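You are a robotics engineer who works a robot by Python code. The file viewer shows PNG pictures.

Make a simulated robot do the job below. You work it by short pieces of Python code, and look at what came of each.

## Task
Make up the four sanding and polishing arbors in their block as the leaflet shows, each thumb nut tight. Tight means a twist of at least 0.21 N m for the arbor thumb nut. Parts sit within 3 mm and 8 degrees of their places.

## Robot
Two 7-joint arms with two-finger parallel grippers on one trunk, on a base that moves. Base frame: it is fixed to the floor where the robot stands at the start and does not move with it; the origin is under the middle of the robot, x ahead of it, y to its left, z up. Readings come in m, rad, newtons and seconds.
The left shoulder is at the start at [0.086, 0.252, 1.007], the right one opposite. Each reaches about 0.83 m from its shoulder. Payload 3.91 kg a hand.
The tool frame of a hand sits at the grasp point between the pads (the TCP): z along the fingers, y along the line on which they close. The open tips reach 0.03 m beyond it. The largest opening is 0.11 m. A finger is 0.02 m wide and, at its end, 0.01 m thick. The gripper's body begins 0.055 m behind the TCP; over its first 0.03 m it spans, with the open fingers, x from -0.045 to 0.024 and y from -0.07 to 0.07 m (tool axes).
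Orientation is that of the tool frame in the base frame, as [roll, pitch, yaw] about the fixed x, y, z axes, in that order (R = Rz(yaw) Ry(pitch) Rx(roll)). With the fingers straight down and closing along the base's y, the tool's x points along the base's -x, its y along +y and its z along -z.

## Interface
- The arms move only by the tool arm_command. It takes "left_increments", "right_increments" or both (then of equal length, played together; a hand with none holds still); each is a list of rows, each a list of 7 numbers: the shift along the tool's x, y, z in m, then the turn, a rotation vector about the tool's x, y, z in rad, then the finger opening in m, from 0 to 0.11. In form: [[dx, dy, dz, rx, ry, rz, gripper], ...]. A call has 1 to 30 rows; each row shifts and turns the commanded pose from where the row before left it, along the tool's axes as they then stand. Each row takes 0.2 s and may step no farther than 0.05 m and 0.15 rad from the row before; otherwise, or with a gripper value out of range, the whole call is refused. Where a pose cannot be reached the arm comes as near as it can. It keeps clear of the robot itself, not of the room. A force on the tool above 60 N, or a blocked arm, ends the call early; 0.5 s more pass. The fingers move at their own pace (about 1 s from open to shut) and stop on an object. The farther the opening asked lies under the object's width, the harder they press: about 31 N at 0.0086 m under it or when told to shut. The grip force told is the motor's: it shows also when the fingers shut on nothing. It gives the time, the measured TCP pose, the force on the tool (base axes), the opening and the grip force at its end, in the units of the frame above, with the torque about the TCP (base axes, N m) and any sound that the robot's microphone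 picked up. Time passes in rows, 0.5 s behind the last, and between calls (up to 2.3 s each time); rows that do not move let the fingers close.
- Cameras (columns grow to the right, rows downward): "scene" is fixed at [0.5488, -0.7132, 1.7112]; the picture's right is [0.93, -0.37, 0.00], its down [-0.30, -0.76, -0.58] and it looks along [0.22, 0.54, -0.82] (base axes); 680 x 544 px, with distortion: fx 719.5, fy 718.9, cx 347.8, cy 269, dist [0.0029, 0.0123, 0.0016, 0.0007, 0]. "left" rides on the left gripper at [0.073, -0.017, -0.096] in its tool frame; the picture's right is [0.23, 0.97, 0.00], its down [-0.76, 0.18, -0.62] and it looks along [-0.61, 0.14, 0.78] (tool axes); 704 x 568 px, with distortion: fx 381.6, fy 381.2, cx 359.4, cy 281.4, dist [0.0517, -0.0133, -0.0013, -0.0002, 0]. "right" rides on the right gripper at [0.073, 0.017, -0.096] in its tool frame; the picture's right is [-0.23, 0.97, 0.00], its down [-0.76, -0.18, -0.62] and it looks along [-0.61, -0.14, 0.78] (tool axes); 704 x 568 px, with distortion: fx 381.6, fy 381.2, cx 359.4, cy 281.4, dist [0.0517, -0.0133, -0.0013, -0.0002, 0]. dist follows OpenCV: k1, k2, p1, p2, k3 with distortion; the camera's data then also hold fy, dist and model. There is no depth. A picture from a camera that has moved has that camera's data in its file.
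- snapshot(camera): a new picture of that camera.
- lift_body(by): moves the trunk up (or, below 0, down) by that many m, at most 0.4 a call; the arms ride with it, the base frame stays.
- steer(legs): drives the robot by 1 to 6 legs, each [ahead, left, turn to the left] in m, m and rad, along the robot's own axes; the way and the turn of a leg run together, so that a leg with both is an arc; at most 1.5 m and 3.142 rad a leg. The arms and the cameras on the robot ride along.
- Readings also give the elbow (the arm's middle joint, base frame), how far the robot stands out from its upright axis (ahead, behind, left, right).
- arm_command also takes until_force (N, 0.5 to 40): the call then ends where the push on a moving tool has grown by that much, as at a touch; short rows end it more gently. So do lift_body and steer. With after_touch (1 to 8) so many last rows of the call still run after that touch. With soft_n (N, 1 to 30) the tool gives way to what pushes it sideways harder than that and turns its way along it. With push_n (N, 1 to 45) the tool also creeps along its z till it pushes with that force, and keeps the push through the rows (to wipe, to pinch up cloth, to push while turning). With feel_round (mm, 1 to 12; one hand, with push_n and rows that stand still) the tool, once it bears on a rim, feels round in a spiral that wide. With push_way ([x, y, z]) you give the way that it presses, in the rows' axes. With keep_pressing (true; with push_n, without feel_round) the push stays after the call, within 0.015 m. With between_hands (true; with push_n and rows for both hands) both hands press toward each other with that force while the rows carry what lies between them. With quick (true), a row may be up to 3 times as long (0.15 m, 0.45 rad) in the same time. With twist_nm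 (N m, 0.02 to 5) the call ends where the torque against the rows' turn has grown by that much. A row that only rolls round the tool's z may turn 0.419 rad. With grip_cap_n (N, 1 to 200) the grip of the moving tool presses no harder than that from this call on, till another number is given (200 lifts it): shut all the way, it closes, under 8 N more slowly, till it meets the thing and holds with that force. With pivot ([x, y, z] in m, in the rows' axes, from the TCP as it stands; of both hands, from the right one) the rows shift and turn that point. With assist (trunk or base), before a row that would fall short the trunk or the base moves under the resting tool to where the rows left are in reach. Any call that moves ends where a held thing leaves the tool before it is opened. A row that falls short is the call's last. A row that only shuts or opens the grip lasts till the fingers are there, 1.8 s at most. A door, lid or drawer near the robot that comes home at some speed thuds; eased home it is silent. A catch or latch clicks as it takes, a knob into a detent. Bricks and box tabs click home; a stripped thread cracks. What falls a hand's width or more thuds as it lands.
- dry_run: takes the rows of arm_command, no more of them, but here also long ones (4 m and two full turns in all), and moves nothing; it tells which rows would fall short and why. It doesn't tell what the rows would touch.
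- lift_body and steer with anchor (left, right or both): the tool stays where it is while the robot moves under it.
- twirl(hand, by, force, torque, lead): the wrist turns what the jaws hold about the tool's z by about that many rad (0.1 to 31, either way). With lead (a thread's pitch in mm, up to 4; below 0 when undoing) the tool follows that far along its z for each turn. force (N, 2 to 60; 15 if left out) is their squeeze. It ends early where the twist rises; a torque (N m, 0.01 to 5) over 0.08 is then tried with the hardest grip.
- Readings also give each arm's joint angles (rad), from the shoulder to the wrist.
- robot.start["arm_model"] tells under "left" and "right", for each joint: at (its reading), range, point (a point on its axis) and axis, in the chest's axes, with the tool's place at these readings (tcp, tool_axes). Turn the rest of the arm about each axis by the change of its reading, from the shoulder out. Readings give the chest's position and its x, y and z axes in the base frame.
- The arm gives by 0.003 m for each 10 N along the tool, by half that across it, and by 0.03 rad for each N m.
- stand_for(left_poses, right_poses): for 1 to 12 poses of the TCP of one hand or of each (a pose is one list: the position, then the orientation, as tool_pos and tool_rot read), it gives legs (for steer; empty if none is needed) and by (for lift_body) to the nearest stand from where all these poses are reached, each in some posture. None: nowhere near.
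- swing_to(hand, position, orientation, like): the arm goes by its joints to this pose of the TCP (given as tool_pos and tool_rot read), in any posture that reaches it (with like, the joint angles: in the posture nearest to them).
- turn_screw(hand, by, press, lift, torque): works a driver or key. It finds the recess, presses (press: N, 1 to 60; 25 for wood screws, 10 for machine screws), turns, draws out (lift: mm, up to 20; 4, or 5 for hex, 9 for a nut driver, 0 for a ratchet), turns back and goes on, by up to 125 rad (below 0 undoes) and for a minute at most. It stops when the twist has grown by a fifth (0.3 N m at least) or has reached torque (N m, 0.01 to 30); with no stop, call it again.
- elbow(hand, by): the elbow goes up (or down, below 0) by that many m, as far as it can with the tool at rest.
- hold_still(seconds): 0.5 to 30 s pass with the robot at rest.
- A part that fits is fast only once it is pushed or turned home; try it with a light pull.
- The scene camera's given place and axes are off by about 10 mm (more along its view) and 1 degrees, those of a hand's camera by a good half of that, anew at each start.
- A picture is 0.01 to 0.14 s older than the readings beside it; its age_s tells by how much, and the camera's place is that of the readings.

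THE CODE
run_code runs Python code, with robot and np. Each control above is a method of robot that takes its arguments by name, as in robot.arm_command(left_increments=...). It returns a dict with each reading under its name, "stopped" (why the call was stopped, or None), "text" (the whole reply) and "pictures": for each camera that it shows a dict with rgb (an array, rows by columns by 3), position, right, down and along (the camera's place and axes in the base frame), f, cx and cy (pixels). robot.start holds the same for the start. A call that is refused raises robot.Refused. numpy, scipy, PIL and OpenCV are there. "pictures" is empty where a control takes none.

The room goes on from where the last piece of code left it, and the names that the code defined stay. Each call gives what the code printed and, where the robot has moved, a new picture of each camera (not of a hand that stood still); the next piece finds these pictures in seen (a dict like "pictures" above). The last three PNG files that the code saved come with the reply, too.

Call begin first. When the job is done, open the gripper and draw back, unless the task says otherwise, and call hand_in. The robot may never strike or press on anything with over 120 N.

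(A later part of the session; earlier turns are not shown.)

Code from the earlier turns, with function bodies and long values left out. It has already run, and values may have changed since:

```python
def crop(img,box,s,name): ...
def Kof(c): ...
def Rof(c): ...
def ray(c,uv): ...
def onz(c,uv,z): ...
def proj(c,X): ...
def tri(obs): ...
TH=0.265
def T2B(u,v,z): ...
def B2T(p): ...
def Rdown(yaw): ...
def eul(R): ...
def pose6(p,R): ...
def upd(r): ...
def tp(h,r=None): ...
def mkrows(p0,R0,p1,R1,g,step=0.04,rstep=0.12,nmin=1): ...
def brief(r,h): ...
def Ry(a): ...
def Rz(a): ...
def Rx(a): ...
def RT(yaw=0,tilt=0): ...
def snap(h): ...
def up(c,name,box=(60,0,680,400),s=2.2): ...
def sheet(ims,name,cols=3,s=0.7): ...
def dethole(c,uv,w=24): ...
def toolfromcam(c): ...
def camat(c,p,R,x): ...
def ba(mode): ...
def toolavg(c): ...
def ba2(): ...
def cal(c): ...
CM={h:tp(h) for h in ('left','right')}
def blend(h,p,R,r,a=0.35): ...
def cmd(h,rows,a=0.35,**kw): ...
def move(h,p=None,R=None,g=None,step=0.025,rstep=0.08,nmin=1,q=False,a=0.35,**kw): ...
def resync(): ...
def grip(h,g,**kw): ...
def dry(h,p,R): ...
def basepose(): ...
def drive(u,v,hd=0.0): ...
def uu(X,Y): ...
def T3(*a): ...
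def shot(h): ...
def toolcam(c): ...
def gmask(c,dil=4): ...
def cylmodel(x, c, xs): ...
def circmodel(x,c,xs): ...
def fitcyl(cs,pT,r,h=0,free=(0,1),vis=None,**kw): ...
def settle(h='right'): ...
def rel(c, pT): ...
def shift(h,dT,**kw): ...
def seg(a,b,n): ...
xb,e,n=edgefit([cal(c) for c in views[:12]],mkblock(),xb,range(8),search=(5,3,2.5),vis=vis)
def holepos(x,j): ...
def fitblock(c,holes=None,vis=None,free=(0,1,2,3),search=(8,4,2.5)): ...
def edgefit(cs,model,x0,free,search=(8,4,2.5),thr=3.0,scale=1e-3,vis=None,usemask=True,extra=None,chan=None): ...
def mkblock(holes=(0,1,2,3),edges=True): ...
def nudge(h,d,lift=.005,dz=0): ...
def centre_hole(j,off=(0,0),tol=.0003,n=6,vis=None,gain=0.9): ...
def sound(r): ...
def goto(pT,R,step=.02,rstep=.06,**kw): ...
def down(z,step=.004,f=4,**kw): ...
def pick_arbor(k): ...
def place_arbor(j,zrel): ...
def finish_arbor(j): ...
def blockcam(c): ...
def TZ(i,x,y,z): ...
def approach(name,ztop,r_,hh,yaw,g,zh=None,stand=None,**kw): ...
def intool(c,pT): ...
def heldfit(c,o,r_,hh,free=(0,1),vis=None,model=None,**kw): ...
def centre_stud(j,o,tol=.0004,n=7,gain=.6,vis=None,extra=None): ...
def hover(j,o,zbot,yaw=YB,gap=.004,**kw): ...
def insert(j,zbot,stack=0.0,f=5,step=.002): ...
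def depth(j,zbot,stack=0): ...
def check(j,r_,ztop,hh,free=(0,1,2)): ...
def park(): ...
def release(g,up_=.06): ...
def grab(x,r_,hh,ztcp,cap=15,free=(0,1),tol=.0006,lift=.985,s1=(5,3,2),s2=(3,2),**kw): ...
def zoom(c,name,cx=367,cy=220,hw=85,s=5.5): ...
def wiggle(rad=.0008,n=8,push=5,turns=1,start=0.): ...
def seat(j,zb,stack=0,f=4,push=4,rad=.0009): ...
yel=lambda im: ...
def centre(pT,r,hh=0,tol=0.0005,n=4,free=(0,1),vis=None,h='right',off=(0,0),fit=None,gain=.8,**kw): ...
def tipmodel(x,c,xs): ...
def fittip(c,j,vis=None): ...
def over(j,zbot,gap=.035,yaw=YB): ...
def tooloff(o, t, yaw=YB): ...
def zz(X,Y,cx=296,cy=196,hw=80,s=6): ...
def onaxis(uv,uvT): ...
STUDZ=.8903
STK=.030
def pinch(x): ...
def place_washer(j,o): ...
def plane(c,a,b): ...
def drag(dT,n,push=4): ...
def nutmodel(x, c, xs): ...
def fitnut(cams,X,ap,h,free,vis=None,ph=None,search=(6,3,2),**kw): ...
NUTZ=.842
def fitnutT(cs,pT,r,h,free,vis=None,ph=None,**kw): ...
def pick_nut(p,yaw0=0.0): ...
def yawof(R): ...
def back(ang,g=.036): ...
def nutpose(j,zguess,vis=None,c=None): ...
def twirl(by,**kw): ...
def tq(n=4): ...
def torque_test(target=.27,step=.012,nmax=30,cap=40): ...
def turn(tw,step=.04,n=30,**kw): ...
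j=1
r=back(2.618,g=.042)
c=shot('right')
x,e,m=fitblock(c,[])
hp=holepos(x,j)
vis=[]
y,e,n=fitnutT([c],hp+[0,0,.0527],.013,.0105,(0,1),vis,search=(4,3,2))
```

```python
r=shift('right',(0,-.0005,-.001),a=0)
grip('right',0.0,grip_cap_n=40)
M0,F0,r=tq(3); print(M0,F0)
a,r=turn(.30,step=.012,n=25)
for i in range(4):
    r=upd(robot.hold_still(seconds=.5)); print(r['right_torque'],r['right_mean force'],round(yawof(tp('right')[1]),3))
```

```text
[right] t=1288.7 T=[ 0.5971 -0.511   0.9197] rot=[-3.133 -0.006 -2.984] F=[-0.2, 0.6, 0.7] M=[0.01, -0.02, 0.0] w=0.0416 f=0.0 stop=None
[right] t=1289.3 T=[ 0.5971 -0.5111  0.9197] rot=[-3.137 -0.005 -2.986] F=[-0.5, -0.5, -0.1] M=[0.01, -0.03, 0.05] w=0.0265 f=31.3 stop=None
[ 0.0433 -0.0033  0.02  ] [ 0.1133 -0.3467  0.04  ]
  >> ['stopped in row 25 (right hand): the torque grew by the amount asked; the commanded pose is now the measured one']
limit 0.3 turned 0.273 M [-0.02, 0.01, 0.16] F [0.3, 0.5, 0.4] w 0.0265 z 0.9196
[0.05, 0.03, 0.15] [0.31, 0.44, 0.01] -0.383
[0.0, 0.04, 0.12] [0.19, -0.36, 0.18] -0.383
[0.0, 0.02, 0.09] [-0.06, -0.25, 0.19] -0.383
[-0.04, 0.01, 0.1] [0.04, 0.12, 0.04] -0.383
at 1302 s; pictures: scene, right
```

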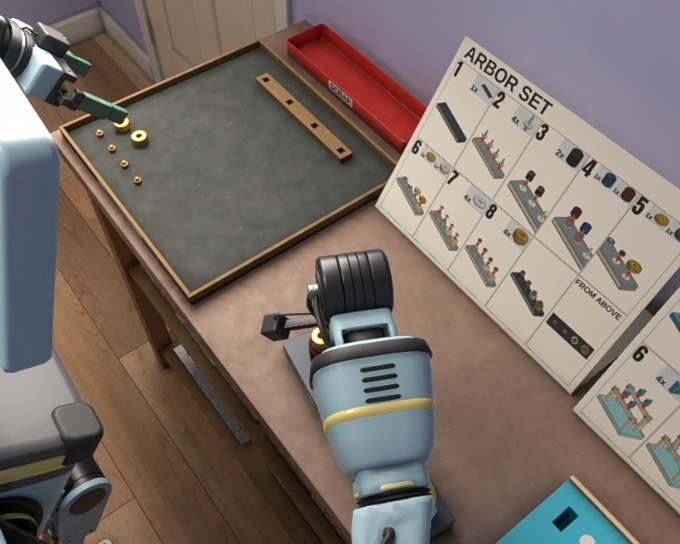

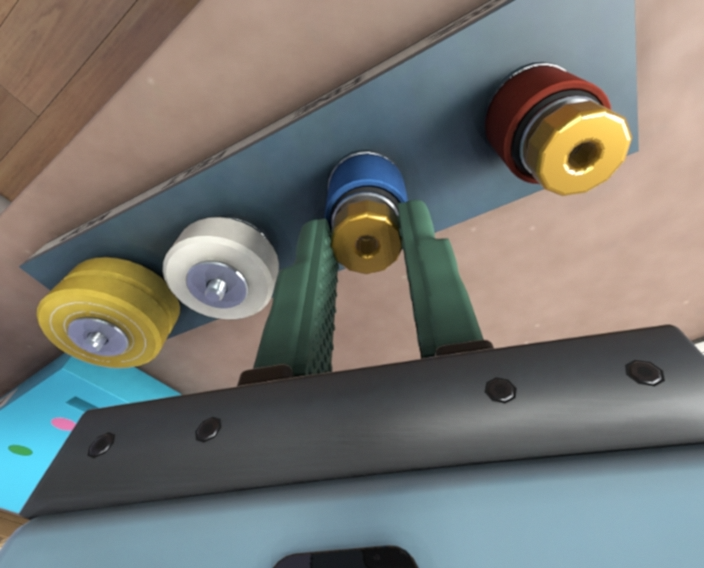

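```python
r=cmd('right',[[0,0,0,0,0,-.004,0.0]],a=0)
M0,F0,r=tq(4); print('unloaded',M0,F0,round(yawof(tp('right')[1]),4))
t0=r['time_s']
a,r=turn(.27,step=.003,n=30); print('dt',r['time_s']-t0)
for i in range(3):
    r=upd(robot.hold_still(seconds=.5)); print(r['right_torque'],r['right_mean force'],round(yawof(tp('right')[1]),3))
```

```text
unloaded [-0.0025 -0.      0.0975] [ 0.1575 -0.0575 -0.005 ] -0.3826
limit 0.27 turned 0.082 M [-0.01, -0.01, 0.23] F [0.0, 0.2, 0.1] w 0.0265 z 0.9196
dt 6.599999999999909
[0.01, -0.01, 0.16] [-0.37, -1.09, 0.1] -0.467
[-0.02, 0.01, 0.11] [-0.1, -0.17, -0.23] -0.467
[-0.01, 0.03, 0.13] [-0.34, -0.63, -0.11] -0.467
at 1312 s; pictures: scene, right
```

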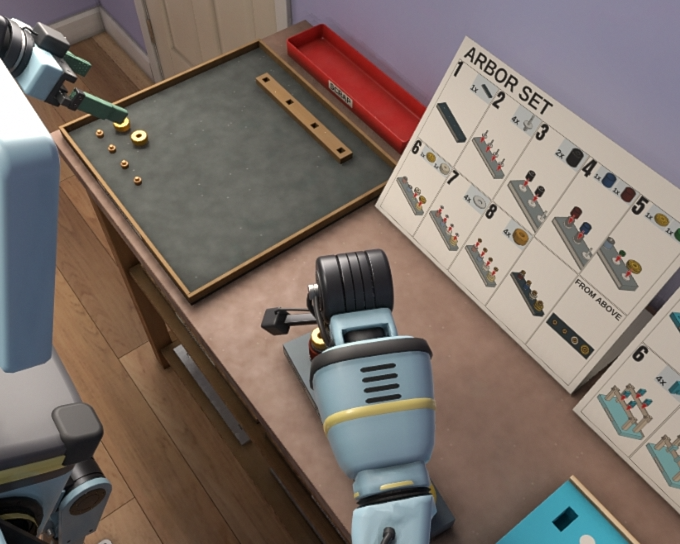

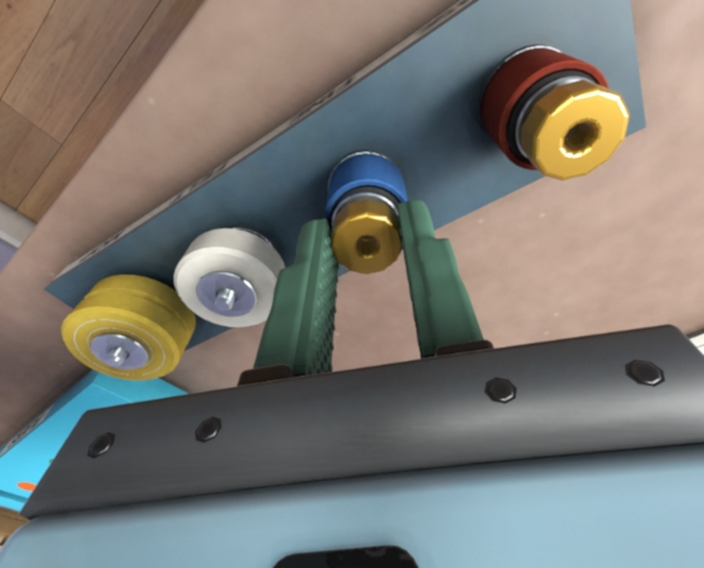

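```python
grip('right',.036); CM['right']=tp('right')
r=back(.5236,g=.036)
grip('right',0.0,grip_cap_n=40)
M0,F0,r=tq(4); print('unloaded',M0,F0,round(yawof(tp('right')[1]),4))
t0=r['time_s']
a,r=turn(.33,step=.015,n=30); print('dt',r['time_s']-t0)
c=shot('right'); x,e,m=fitblock(c,[]); print('block',B2T(x[:3]-xb[:3])*1000,x[3]*10,e,m)
```

```text
[right] t=1312.7 T=[ 0.5981 -0.5112  0.9212] rot=[-3.136 -0.008  2.932] F=[1.3, 0.0, 0.5] M=[-0.02, -0.04, 0.03] w=0.0365 f=0.0 stop=None
[right] t=1314.1 T=[ 0.5977 -0.5114  0.9202] rot=[-3.14  -0.009 -2.825] F=[0.3, -0.2, -0.3] M=[-0.04, 0.01, 0.0] w=0.0266 f=31.4 stop=None
unloaded [-0.0125 -0.025   0.0325] [0.04  0.045 0.37 ] 0.0516
  >> ['stopped in row 11 (right hand): the torque grew by the amount asked; the commanded pose is now the measured one']
limit 0.33 turned 0.133 M [-0.02, 0.0, 0.21] F [-0.2, -0.2, -0.3] w 0.0266 z 0.9202
dt 4.5
block [-0.2874 -0.2442  0.4532] -0.15281451623787562 0.1379037663343163 99
at 1321 s; pictures: scene, right
```

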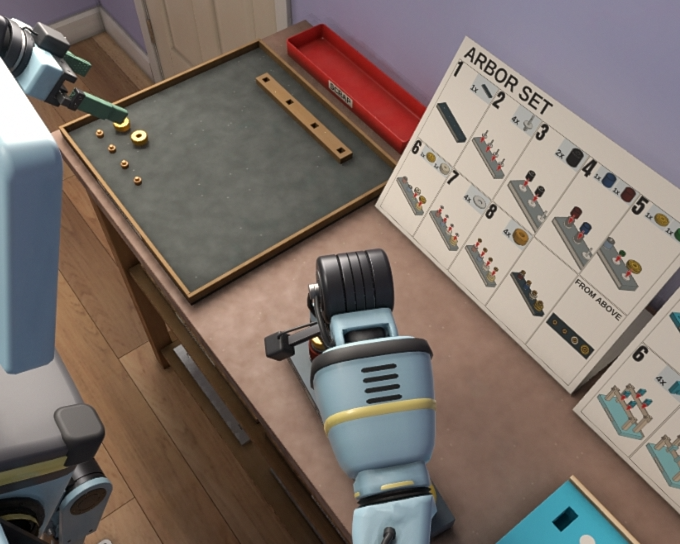

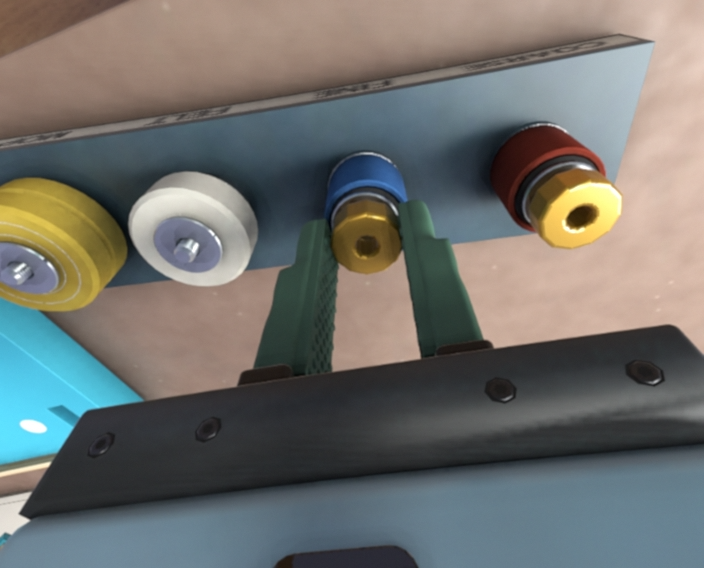

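```python
release(.042,.065)
park()
drive(.13,.30)
goto((.601,.101,.985),RT(-.9,0),g=.042)
c=shot('right')
for p in [(.604,.100),(.595,.148)]:
    vis=[]; x,e,n=fitnutT([c],(p[0],p[1],NUTZ),.013,.0105,(0,1),search=(10,5,2),chan=yel); print(x,e,n)
```

```text
[right] t=1321.2 T=[ 0.5979 -0.5116  0.9202] rot=[-3.141 -0.013 -2.966] F=[-0.2, -1.3, -0.4] M=[-0.03, 0.03, 0.0] w=0.0427 f=0.1 stop=None
[right] t=1324.3 T=[ 0.5967 -0.5118  0.985 ] rot=[-3.141 -0.013 -2.966] F=[-0.1, 0.1, -0.3] M=[0.0, -0.02, 0.01] w=0.0427 f=0.0 stop=None
base (array([0.1343, 0.3085]), 0.262) None
[right] t=1334.9 T=[0.6003 0.1016 0.9863] rot=[-3.14   0.001  2.51 ] F=[-0.2, 0.4, -0.1] M=[0.01, 0.01, -0.01] w=0.0427 f=0.0 stop=None
[ 0.6056  0.0969  0.842   0.013   0.0105 -0.2036] 0.49 71
[0.5968 0.1463 0.842  0.013  0.0105 0.2686] 0.41 72
at 1335 s; pictures: scene, right, left
```

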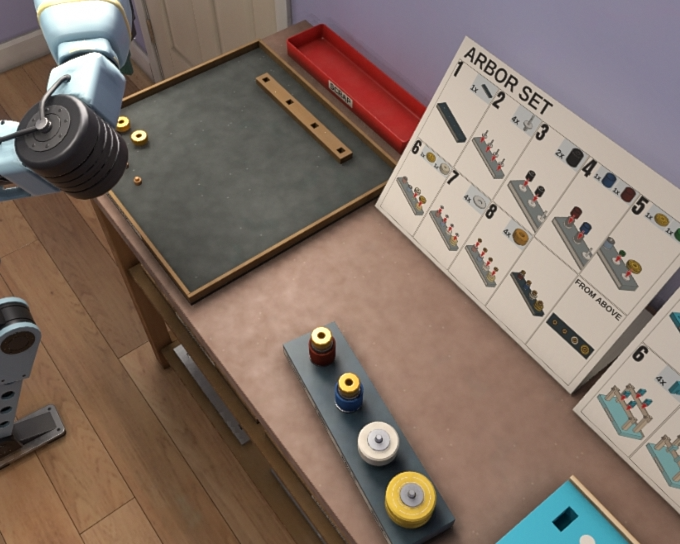

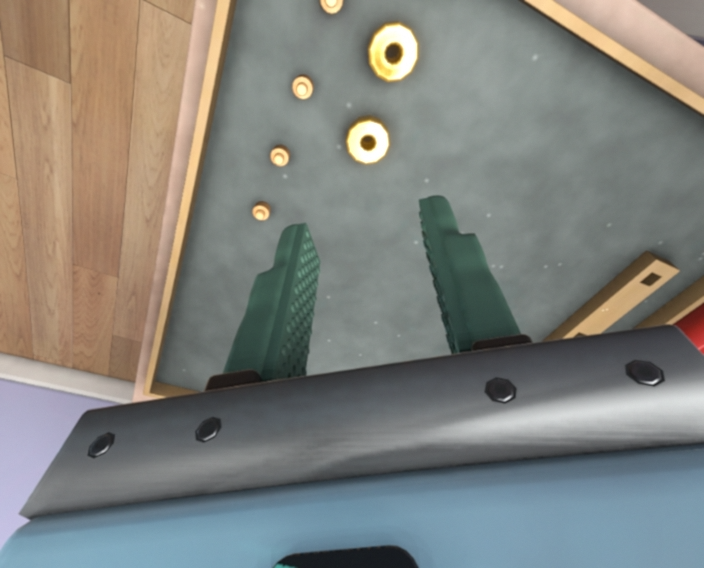

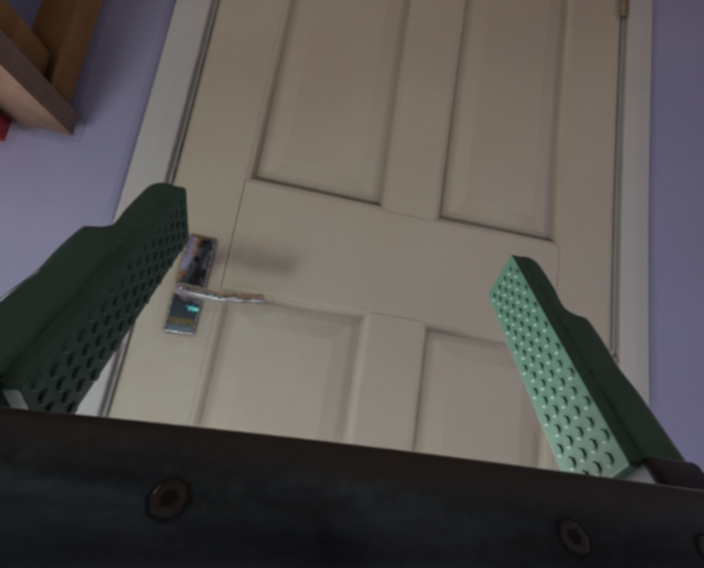

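```python
o2=pick_nut((.6056,.097),-.9); zb=o2[2]+.017; print(o2,zb)
```

```text
[0.6046 0.1001 0.842  0.013  0.0105 0.4342] 0.43 71
yaw -0.8779846169642613
[right] t=1339.6 T=[0.6056 0.1014 0.8596] rot=[-3.141  0.001  2.528] F=[-0.8, -0.4, 1.5] M=[-0.05, 0.0, 0.04] w=0.0427 f=0.1 stop=None
  seen [0.6044 0.101  0.842  0.013 ] 0.35 72 rel mm [ -1.07  -0.28 -16.84]
  seen [0.6044 0.1002 0.842  0.013 ] 0.36 70 rel mm [  0.54  -0.13 -18.32]
before [-0.4432  0.3428 18.3252]
[right] t=1341.8 T=[0.6036 0.1006 0.8603] rot=[-3.141  0.001  2.528] F=[-0.1, 0.4, -1.1] M=[-0.01, 0.02, 0.01] w=0.0269 f=18.0 stop=None
[right] t=1343.7 T=[0.6041 0.1008 0.8806] rot=[-3.141  0.001  2.528] F=[0.3, 0.4, -0.5] M=[0.02, -0.03, -0.01] w=0.0269 f=17.7 stop=None
held [-0.5999  0.3366 18.3252] -0.053645694328404436 0.23262975088361182 45
[-0.0006  0.0003  0.0183] 0.03532517011635317
at 1344 s; pictures: scene, right, a.png
```

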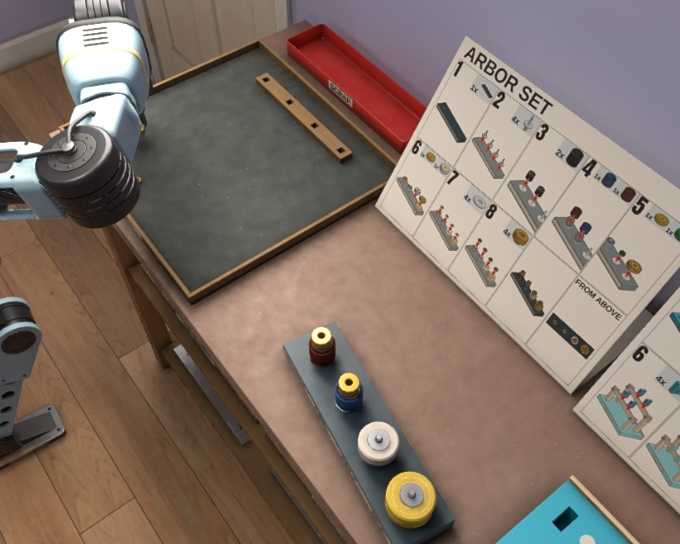

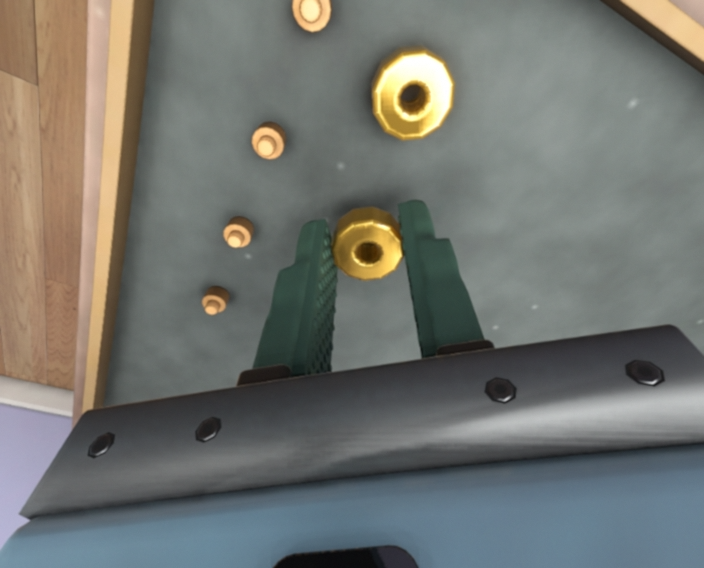

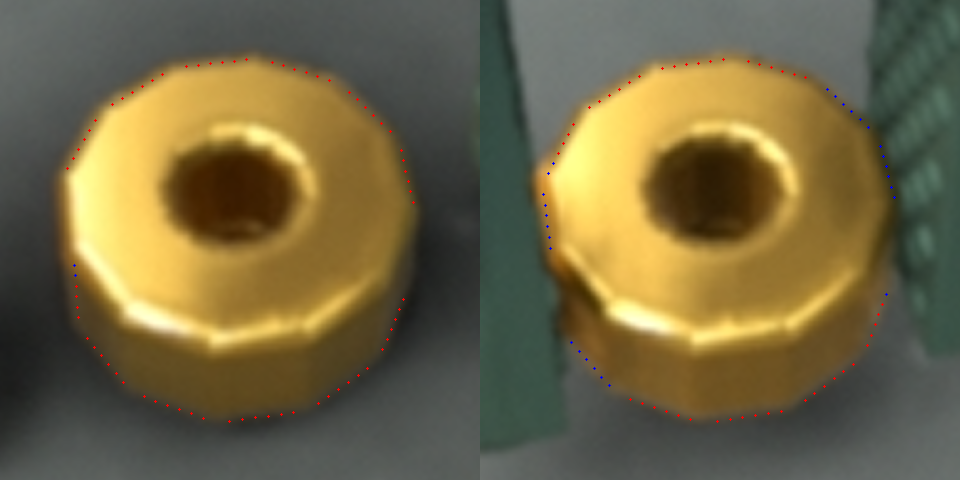

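```python
j=2
t,c=over(j,zb,gap=.04)
x,e,m=fitblock(c,[]); print(B2T(x[:3]),x[3]*10,e,m)
```

```text
base (array([ 0.1134, -0.4018]), 0.271) None
[right] t=1357.2 T=[ 0.5855 -0.5847  0.9661] rot=[ 3.141 -0.002 -3.025] F=[-0.3, -0.1, -0.4] M=[0.0, -0.02, -0.01] w=0.0269 f=18.2 stop=None
tip rel. hole mm [-0.76  0.08 41.8 ] (0.18, 40)
[ 0.5917 -0.5494  0.8469] -0.15387174590290553 0.11681378786490279 103
at 1357 s; pictures: scene, right, left, b.png
```

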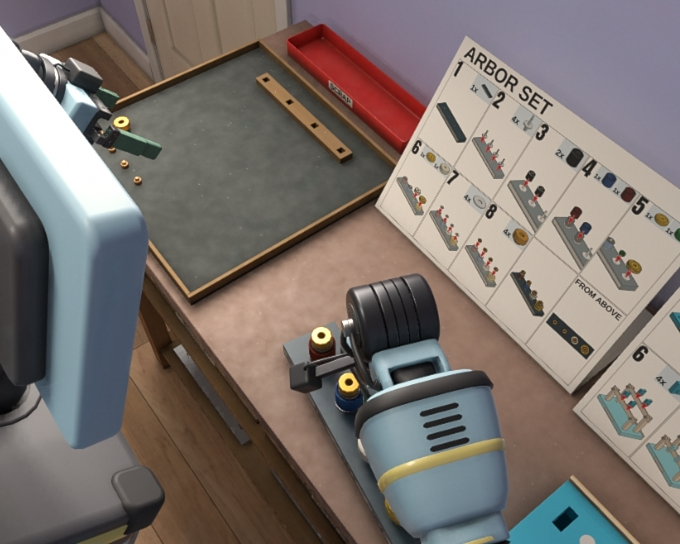

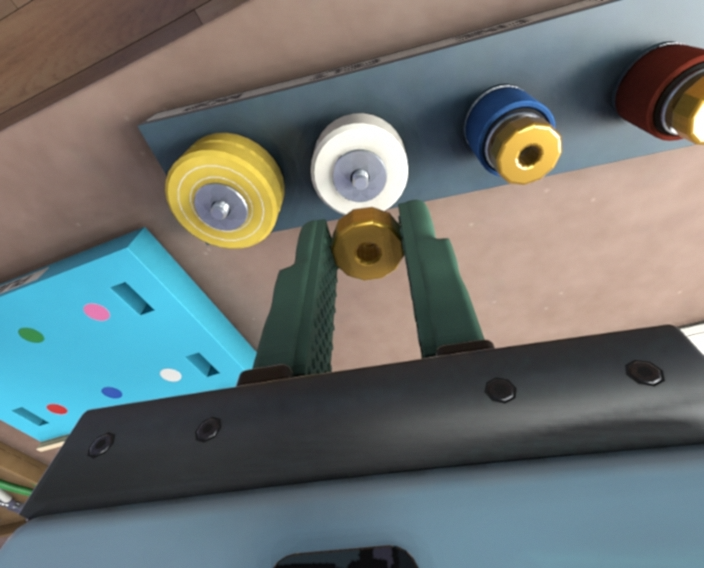

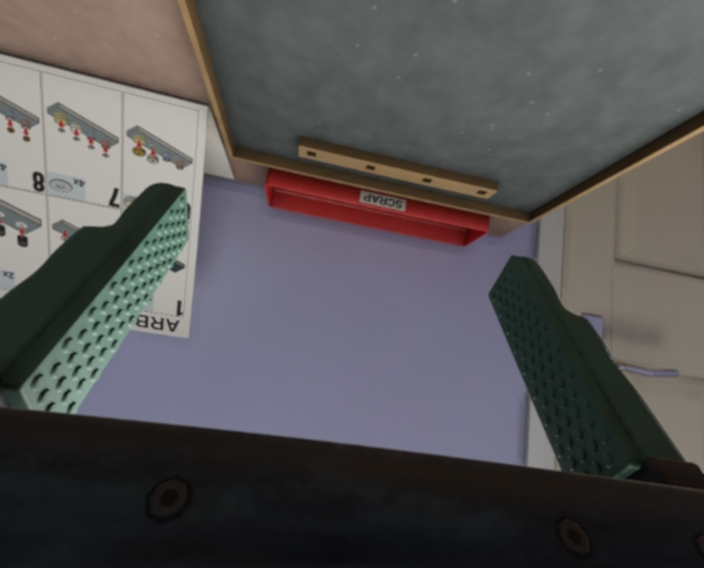

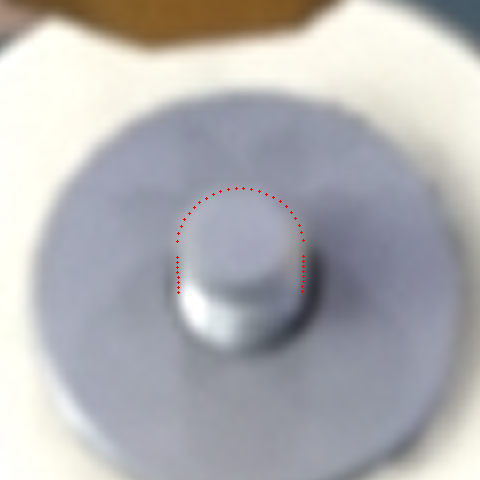

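```python
oo=tooloff([o2[0],.0003,zb],t*np.array([.7,.7,1]))
down(STUDZ+.003+zb,step=.003)
centre_stud(j,oo,tol=.00035,n=8)
r=down(STUDZ-.006+zb,step=.001,f=3,a=0)
gap,c=depth(j,zb,STK+.002)
r=cmd('right',[[0,0,0,0,0,0,0.0]]*5,push_n=4); brief(r,'right'); sound(r)
gap,c=depth(j,zb,STK+.002); zoom(c,'a.png')
```

```text
[right] t=1360.3 T=[ 0.5845 -0.586   0.9268] rot=[ 3.14  -0.002 -3.025] F=[-0.3, -0.1, -0.5] M=[0.02, 0.01, -0.01] w=0.0269 f=17.3 stop=None
  stud [ 0.5856 -0.5871  0.848 ] yaw -0.1533 0.12 90 rel mm [ -0.87  -0.9  -79.2 ]
  stud [ 0.5861 -0.5867  0.8464] yaw -0.1539 0.12 89 rel mm [ -1.02  -0.35 -81.02]
  stud [ 0.5858 -0.5874  0.8468] yaw -0.153 0.1 90 rel mm [ -0.07  -0.63 -82.28]
  stud [ 0.5862 -0.5868  0.8456] yaw -0.1542 0.09 93 rel mm [ -0.59  -0.25 -82.27]
  stud [ 0.5858 -0.5861  0.8475] yaw -0.154 0.11 88 rel mm [  0.13   0.5  -81.17]
  stud [ 0.5855 -0.5866  0.8471] yaw -0.1532 0.13 90 rel mm [  0.32  -0.17 -81.47]
  stud [ 0.5862 -0.5866  0.8461] yaw -0.1537 0.11 91 rel mm [  0.55  -0.23 -82.83]
  stud [ 0.5854 -0.5872  0.8472] yaw -0.1529 0.13 91 rel mm [ -0.5   -0.67 -80.45]
[right] t=1370.3 T=[ 0.585  -0.5863  0.9235] rot=[ 3.141 -0.002 -3.025] F=[-1.0, 0.1, -0.1] M=[-0.05, -0.03, -0.02] w=0.0269 f=17.4 stop=stopped in row 9 (right hand): the force on the tool changed by as much as was asked; the commanded pose now lies on the row's line, as far along as the tool got
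rel [  1.3974   0.498  -75.7787] gap mm 4.8 block moved [ 0.3 -0.1  0.2]
[right] t=1371.5 T=[ 0.5852 -0.5864  0.9235] rot=[ 3.14  -0.004 -3.025] F=[-2.0, 0.8, 2.9] M=[0.01, 0.08, 0.0] w=0.0269 f=17.0 stop=None
rel [  1.1148   0.4061 -76.0312] gap mm 5.0 block moved [ 0.4  0.1 -0.6]
at 1372 s; pictures: scene, right, a.png
```

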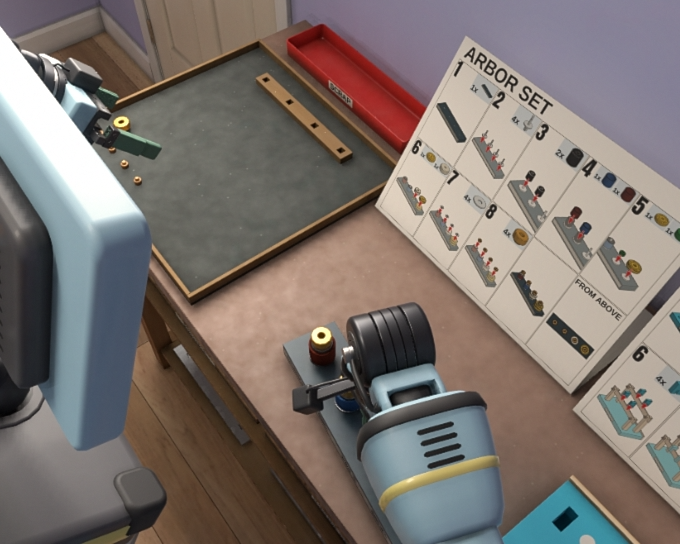

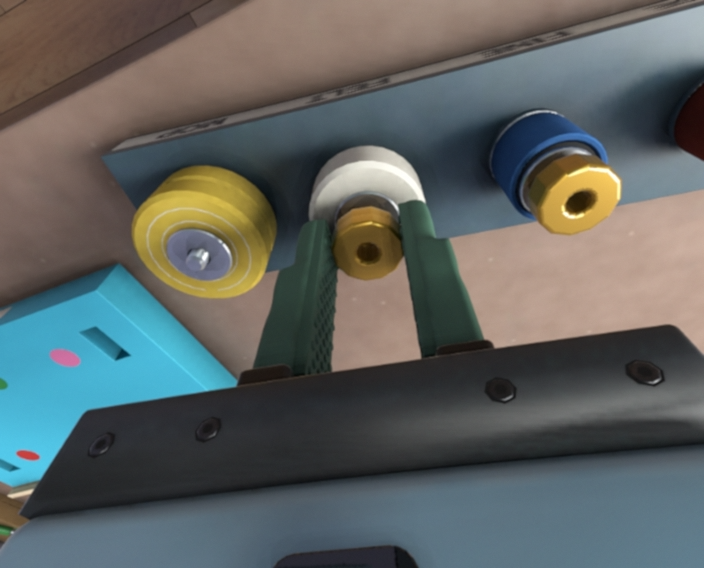

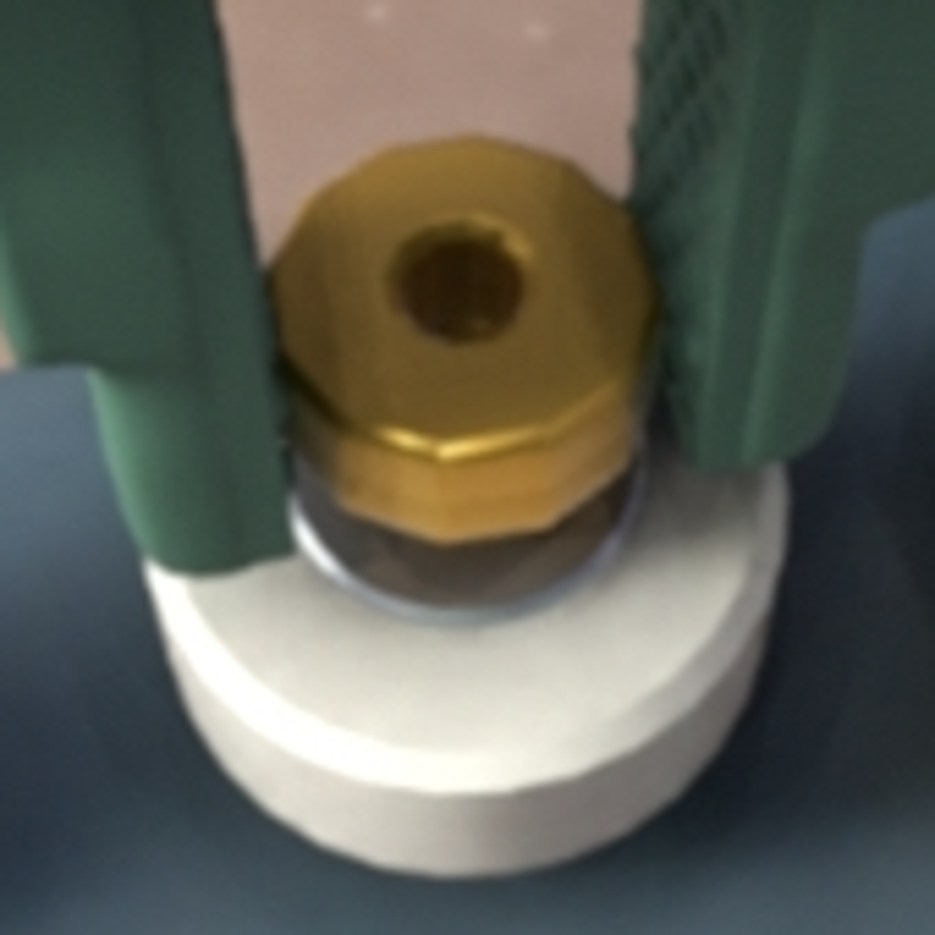

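```python
r=cmd('right',[[0,0,0,0,0,0,0.0]]*3+[[0,0,0,0,0,0.25,0.0]]*18,push_n=4,twist_nm=0.15); brief(r,'right'); sound(r)
print(yawof(tp('right')[1]))
assert not r['stopped']
shift('right',(0,0,.001),a=0); grip('right',.036); r=back(4.712); brief(r,'right')
vis=[]; y,hp,c=nutpose(j,.058,vis); zoom(c,'a.png'); sheet(vis,'b.png',cols=1,s=1)
```

```text
[right] t=1376.2 T=[ 0.5851 -0.5873  0.9226] rot=[-3.141  0.001 -1.246] F=[0.6, -0.6, 3.0] M=[0.07, -0.01, 0.0] w=0.0268 f=17.5 stop=None
1.630592653589793
[right] t=1376.4 T=[ 0.5851 -0.5873  0.9226] rot=[-3.141  0.001 -1.246] F=[0.3, 0.8, 0.5] M=[0.02, -0.01, 0.04] w=0.0268 f=17.2 stop=None
[right] t=1377.0 T=[ 0.585  -0.5874  0.9221] rot=[ 3.139 -0.001 -1.245] F=[-0.4, 0.7, 0.2] M=[-0.03, 0.02, 0.0] w=0.0353 f=0.0 stop=None
[right] t=1380.3 T=[ 0.5848 -0.5873  0.9221] rot=[-3.14   0.002 -2.815] F=[-0.3, -0.6, 0.7] M=[0.0, -0.01, 0.03] w=0.0353 f=0.1 stop=None
nut rel. hole mm [-2.1  1.  58.7] flats 0.022 0.15 71 | rel. tool [ -1.8   1.  -17.6] block [-0.4 -1.  -1.8] -0.1504
at 1380 s; pictures: scene, right, a.png, b.png
```

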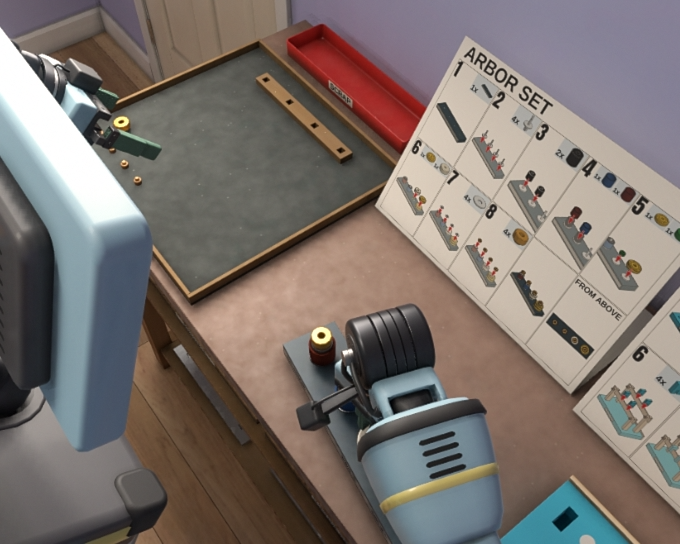

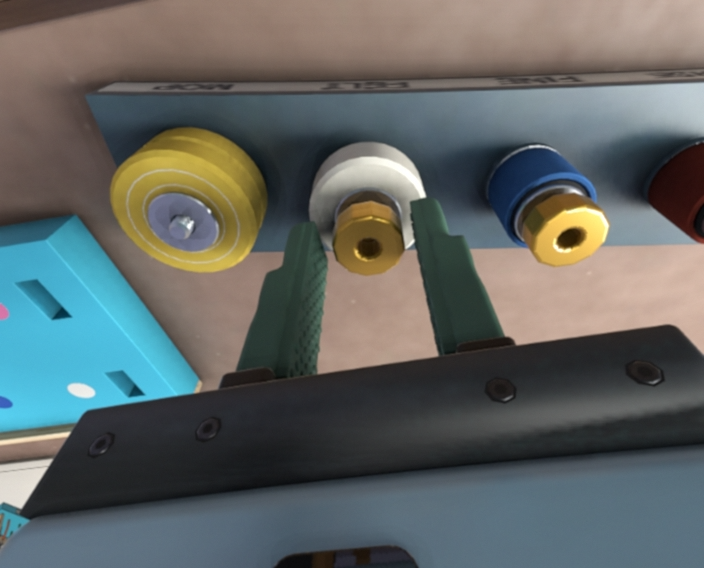

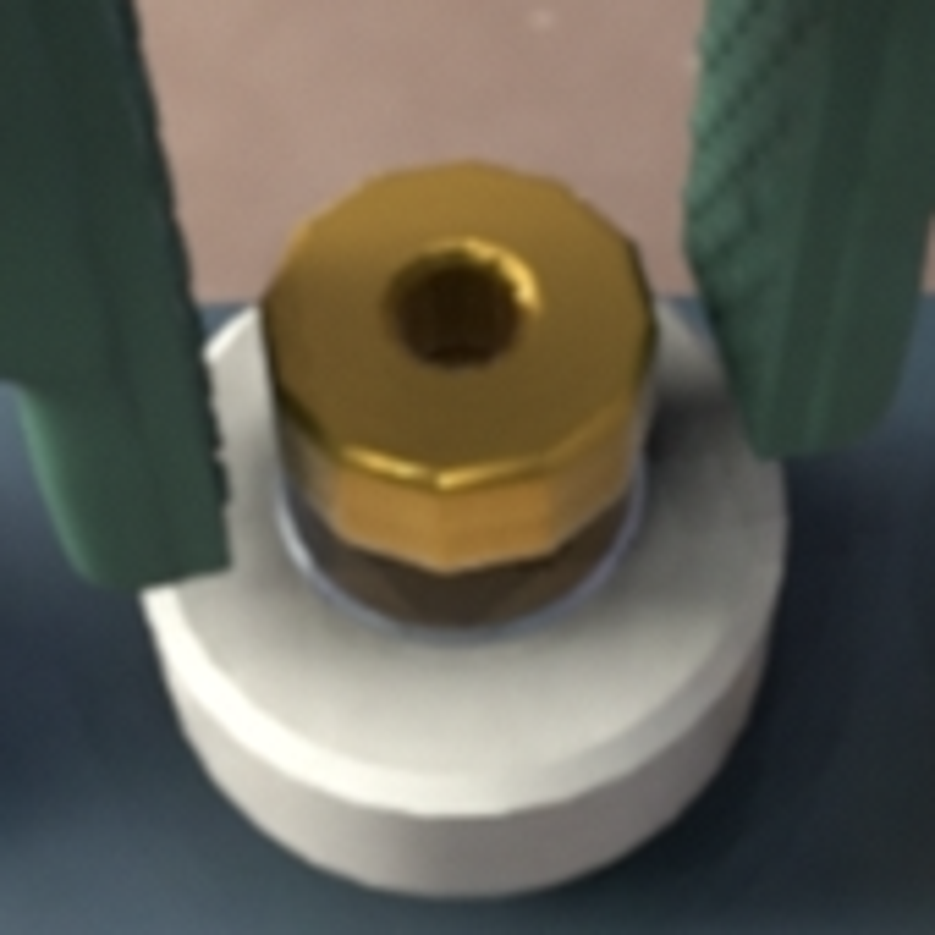

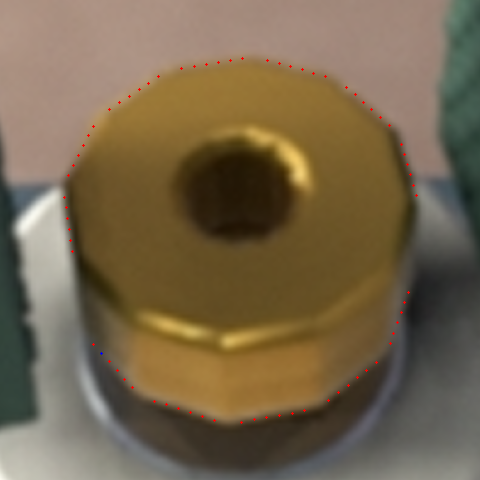

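```python
r=twirl(31,force=15,torque=0.28,lead=1.25)
print(yawof(tp('right')[1]), r['right_joint angles'])
```

```text
[right] t=1453.6 T=[ 0.5846 -0.5871  0.9189] rot=[-3.142  0.017  1.188] F=[-0.6, 0.1, -0.8] M=[0.02, 0.0, -0.02] w=0.0416 f=0.0 stop=the twist at the wrist rose to the torque asked for
  >> ['fingers rolled: 21.049', 'strokes: 9', 'stopped: the twist at the wrist rose to the torque asked for']
-2.2185926535897935 [2.046, 0.672, -1.047, 1.958, -1.508, 2.028, 0.351]
at 1454 s; pictures: scene, right
```

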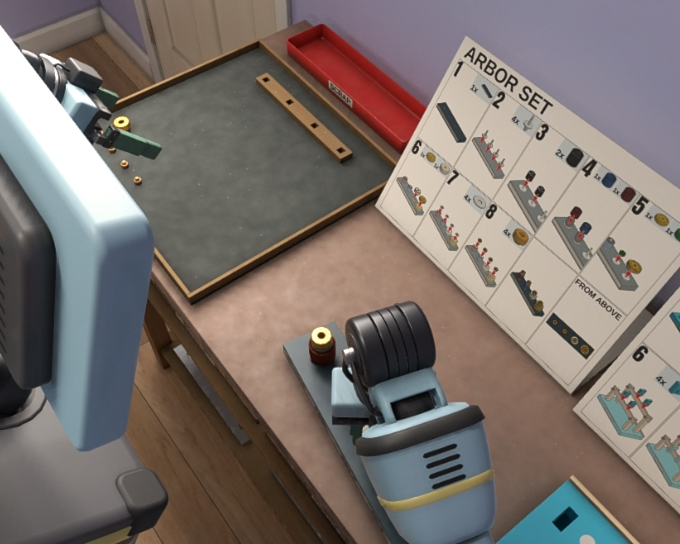

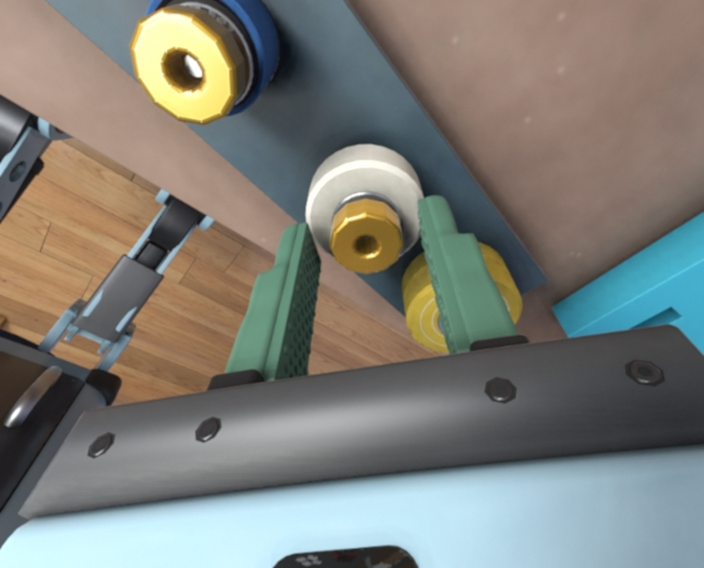

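```python
def confirm(j,tw=.33):
    c=shot('right'); zoom(c,'a.png')
    x,e,m=fitblock(c,[]); hp=holepos(x,j); print('rel',rel(c,hp)*1000, 'block',B2T(x[:3]-xb[:3])*1000,x[3]*10)
    vis=[]; y,e,n=fitnutT([c],hp+[0,0,.0527],.013,.0105,(0,1),vis,search=(4,3,2)); print((y[:3]-hp)*1000,'flats',(y[5]-TH)%(np.pi/6),'tool',yawof(tp('right')[1])%(np.pi/6),e,n,rel(c,y)*1000)
    grip('right',0.0,grip_cap_n=40)
    M0,F0,r=tq(3); print(M0,F0)
    a,r=turn(tw,step=.015,n=30)
    return a,r
r=back(2.094,g=.042); brief(r,'right'); print(yawof(tp('right')[1]))
a,r=confirm(2)
```

```text
[right] t=1455.5 T=[ 0.5831 -0.5865  0.9205] rot=[-3.126 -0.008 -3.   ] F=[-0.1, 0.5, -0.2] M=[0.03, -0.01, 0.0] w=0.0416 f=0.1 stop=None
-0.12340734641020676
rel [  0.3438   0.2291 -74.1399] block [-1.4495 -0.1599 -1.2688] -0.15375143216985926
[-0.8485  0.6723 52.7   ] flats 0.45036118128651076 tool 0.40019142918809203 0.37 69 [ -0.5047   0.9014 -21.4399]
[right] t=1456.3 T=[ 0.5843 -0.5863  0.919 ] rot=[-3.128 -0.01  -2.998] F=[-1.9, 1.4, 0.2] M=[0.04, 0.08, 0.04] w=0.0267 f=30.9 stop=None
[0.0467 0.0833 0.0633] [-1.7133  1.77    0.1833]
limit 0.33 turned 0.446 M [0.23, -0.02, 0.25] F [-2.2, 2.9, -0.4] w 0.0267 z 0.9192
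at 1467 s; pictures: scene, right, a.png
```

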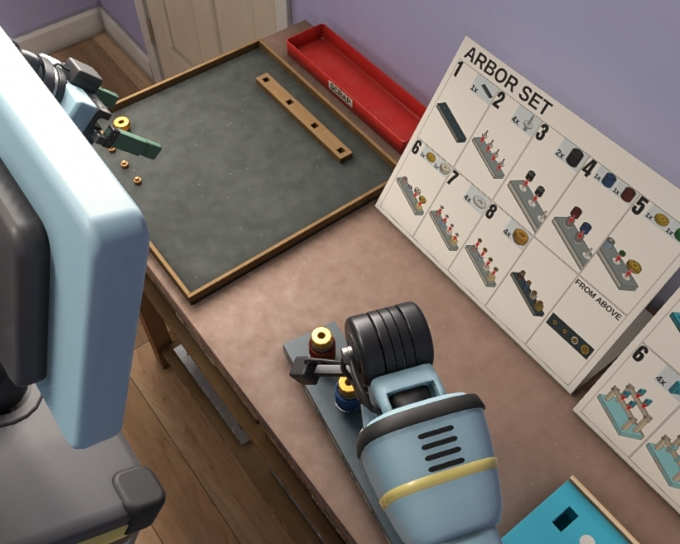

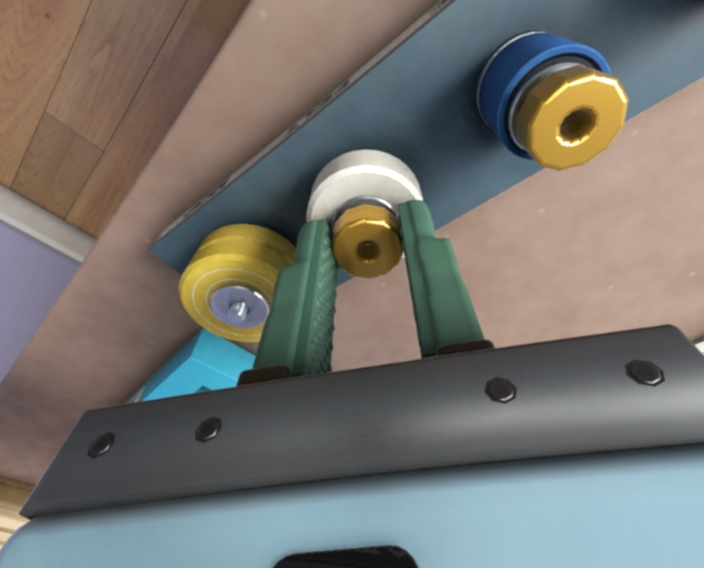

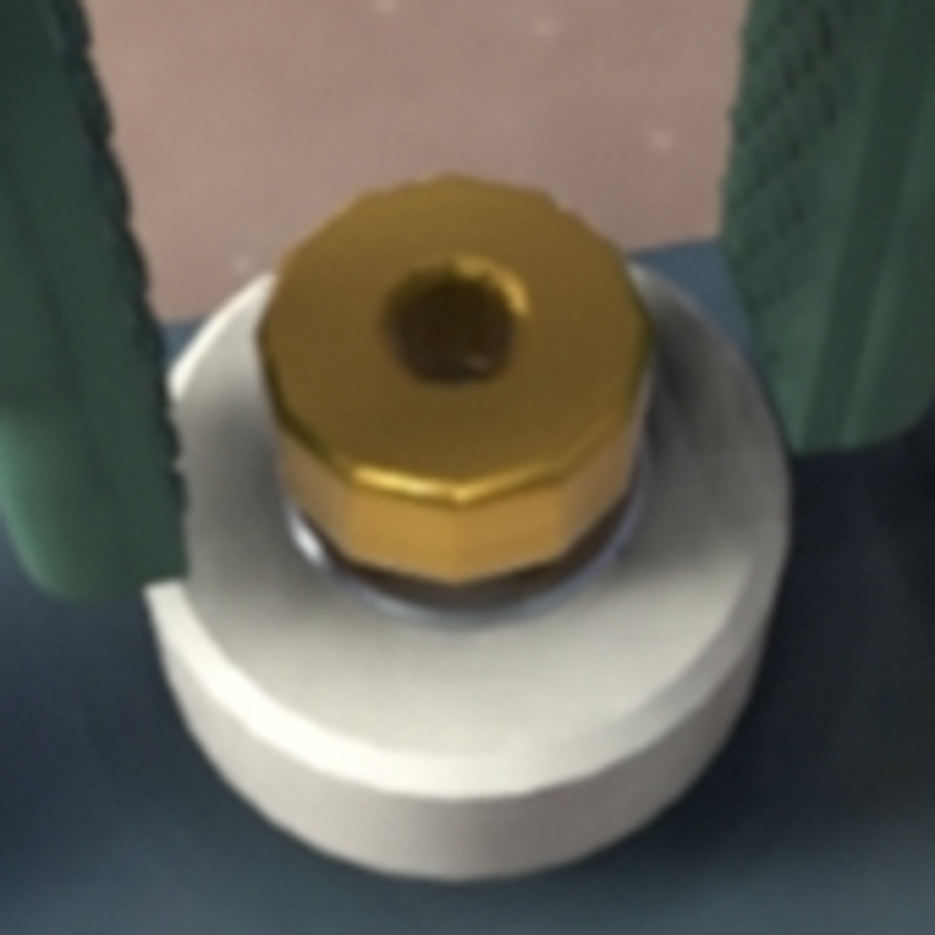

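```python
def recentre(j,yaw):
    grip('right',.042); p,R=tp('right'); CM['right']=(p,R)
    move('right',T2B(*B2T(p)[:2],.920),RT(yaw,0),rstep=.1,q=True)
    for i in range(4):
        c=shot('right'); x,e,m=fitblock(c,[]); hp=holepos(x,j)
        y,e,n=fitnutT([c],hp+[0,0,.0527],.013,.0105,(0,1),None,search=(4,3,2)); d=rel(c,y); d[:2]-=B2T(toolavg(c)[1]@np.array([0,.0003,0]))[:2]
        print('nut rel tool',np.round(d*1000,2),'flats',round((y[5]-TH)%(np.pi/6),3),'tool',round(yawof(tp('right')[1])%(np.pi/6),3),'block',np.round(B2T(x[:3]-xb[:3])*1000,1),round(x[3]*10,4))
        if np.hypot(d[0],d[1])<.0006: break
        if i<3: nudge('right',d*.6,lift=.003)
yw=yawof(tp('right')[1]); print(yw)
recentre(2,yw+np.pi/6)
grip('right',0.0,grip_cap_n=40)
M0,F0,r=tq(3); print(M0,F0)
a,r=turn(.33,step=.015,n=20)
```

```text
-0.5665926535897934
[right] t=1468.2 T=[ 0.5834 -0.5848  0.9192] rot=[-3.129 -0.002  2.842] F=[-0.2, 0.0, -0.5] M=[0.0, -0.05, 0.02] w=0.0417 f=0.0 stop=None
nut rel tool [ -0.6    0.64 -19.39] flats 0.119 tool 0.473 block [-0.5  0.3  0.6] -0.1508
nut rel tool [ -0.47  -1.16 -19.62] flats 0.121 tool 0.471 block [-0.  -0.7 -0.9] -0.1534
nut rel tool [  0.65   0.39 -20.34] flats 0.12 tool 0.471 block [-0.2  0.2 -0.6] -0.1538
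nut rel tool [  0.72   1.58 -20.35] flats 0.112 tool 0.471 block [-0.3 -0.4 -0.2] -0.1537
[right] t=1473.9 T=[ 0.583  -0.5878  0.9203] rot=[-3.137  0.002 -2.929] F=[0.4, 2.3, 0.3] M=[0.09, 0.04, 0.05] w=0.0271 f=30.7 stop=None
[0.0467 0.0267 0.04  ] [-0.6233  1.36    0.7933]
limit 0.33 turned 0.297 M [0.02, 0.05, 0.14] F [-1.6, 1.8, 3.2] w 0.0269 z 0.9203
at 1482 s; pictures: scene, right
```

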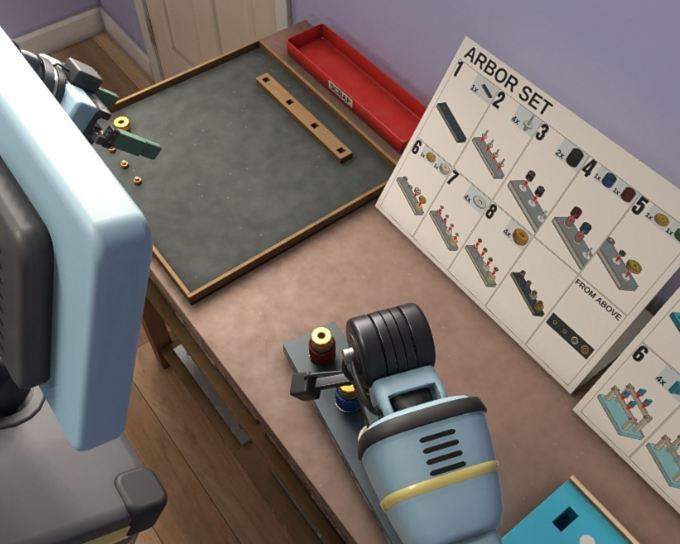

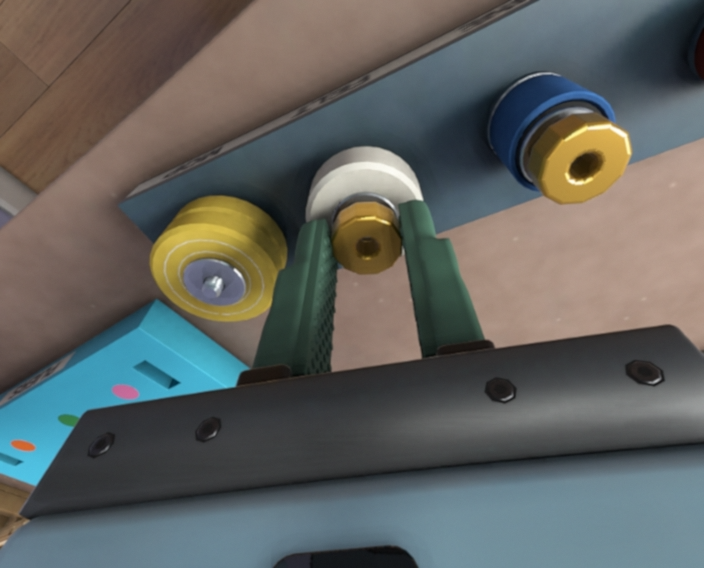

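```python
def flats(j,n=2):
    out=[]
    for i in range(n):
        c=shot('right'); x,e,m=fitblock(c,[]); hp=holepos(x,j); vis=[]
        y,e,n_=fitnutT([c],hp+[0,0,.0527],.013,.0105,(0,1),vis,search=(4,3,2)); d=rel(c,y); d[:2]-=B2T(toolavg(c)[1]@np.array([0,.0003,0]))[:2]
        out.append((y[5]-TH)%(np.pi/6))
        print('nut rel tool',np.round(d*1000,2),'flats',round(out[-1],3),'tool',round(yawof(tp('right')[1])%(np.pi/6),3),'yaw',round(yawof(tp('right')[1]),3),'block',np.round(B2T(x[:3]-xb[:3])*1000,1),round(x[3]*10,4),round(e,2))
    sheet(vis,'b.png',cols=1,s=1)
    return out[-1],d,c
grip('right',.042); CM['right']=tp('right')
f,d,c=flats(2); zoom(c,'a.png')
```

```text
[right] t=1482.7 T=[ 0.5868 -0.5882  0.9189] rot=[-3.14  -0.003  3.056] F=[0.0, -0.6, 0.0] M=[-0.02, 0.01, -0.01] w=0.0419 f=0.0 stop=None
nut rel tool [ -1.77   1.75 -18.91] flats 0.011 tool 0.173 yaw -0.351 block [-0.3 -0.5 -0.5] -0.1536 0.42
nut rel tool [ -1.76   1.75 -18.94] flats 0.013 tool 0.173 yaw -0.351 block [-0.3 -0.6 -0.5] -0.1538 0.43
at 1483 s; pictures: scene, right, b.png, a.png
```

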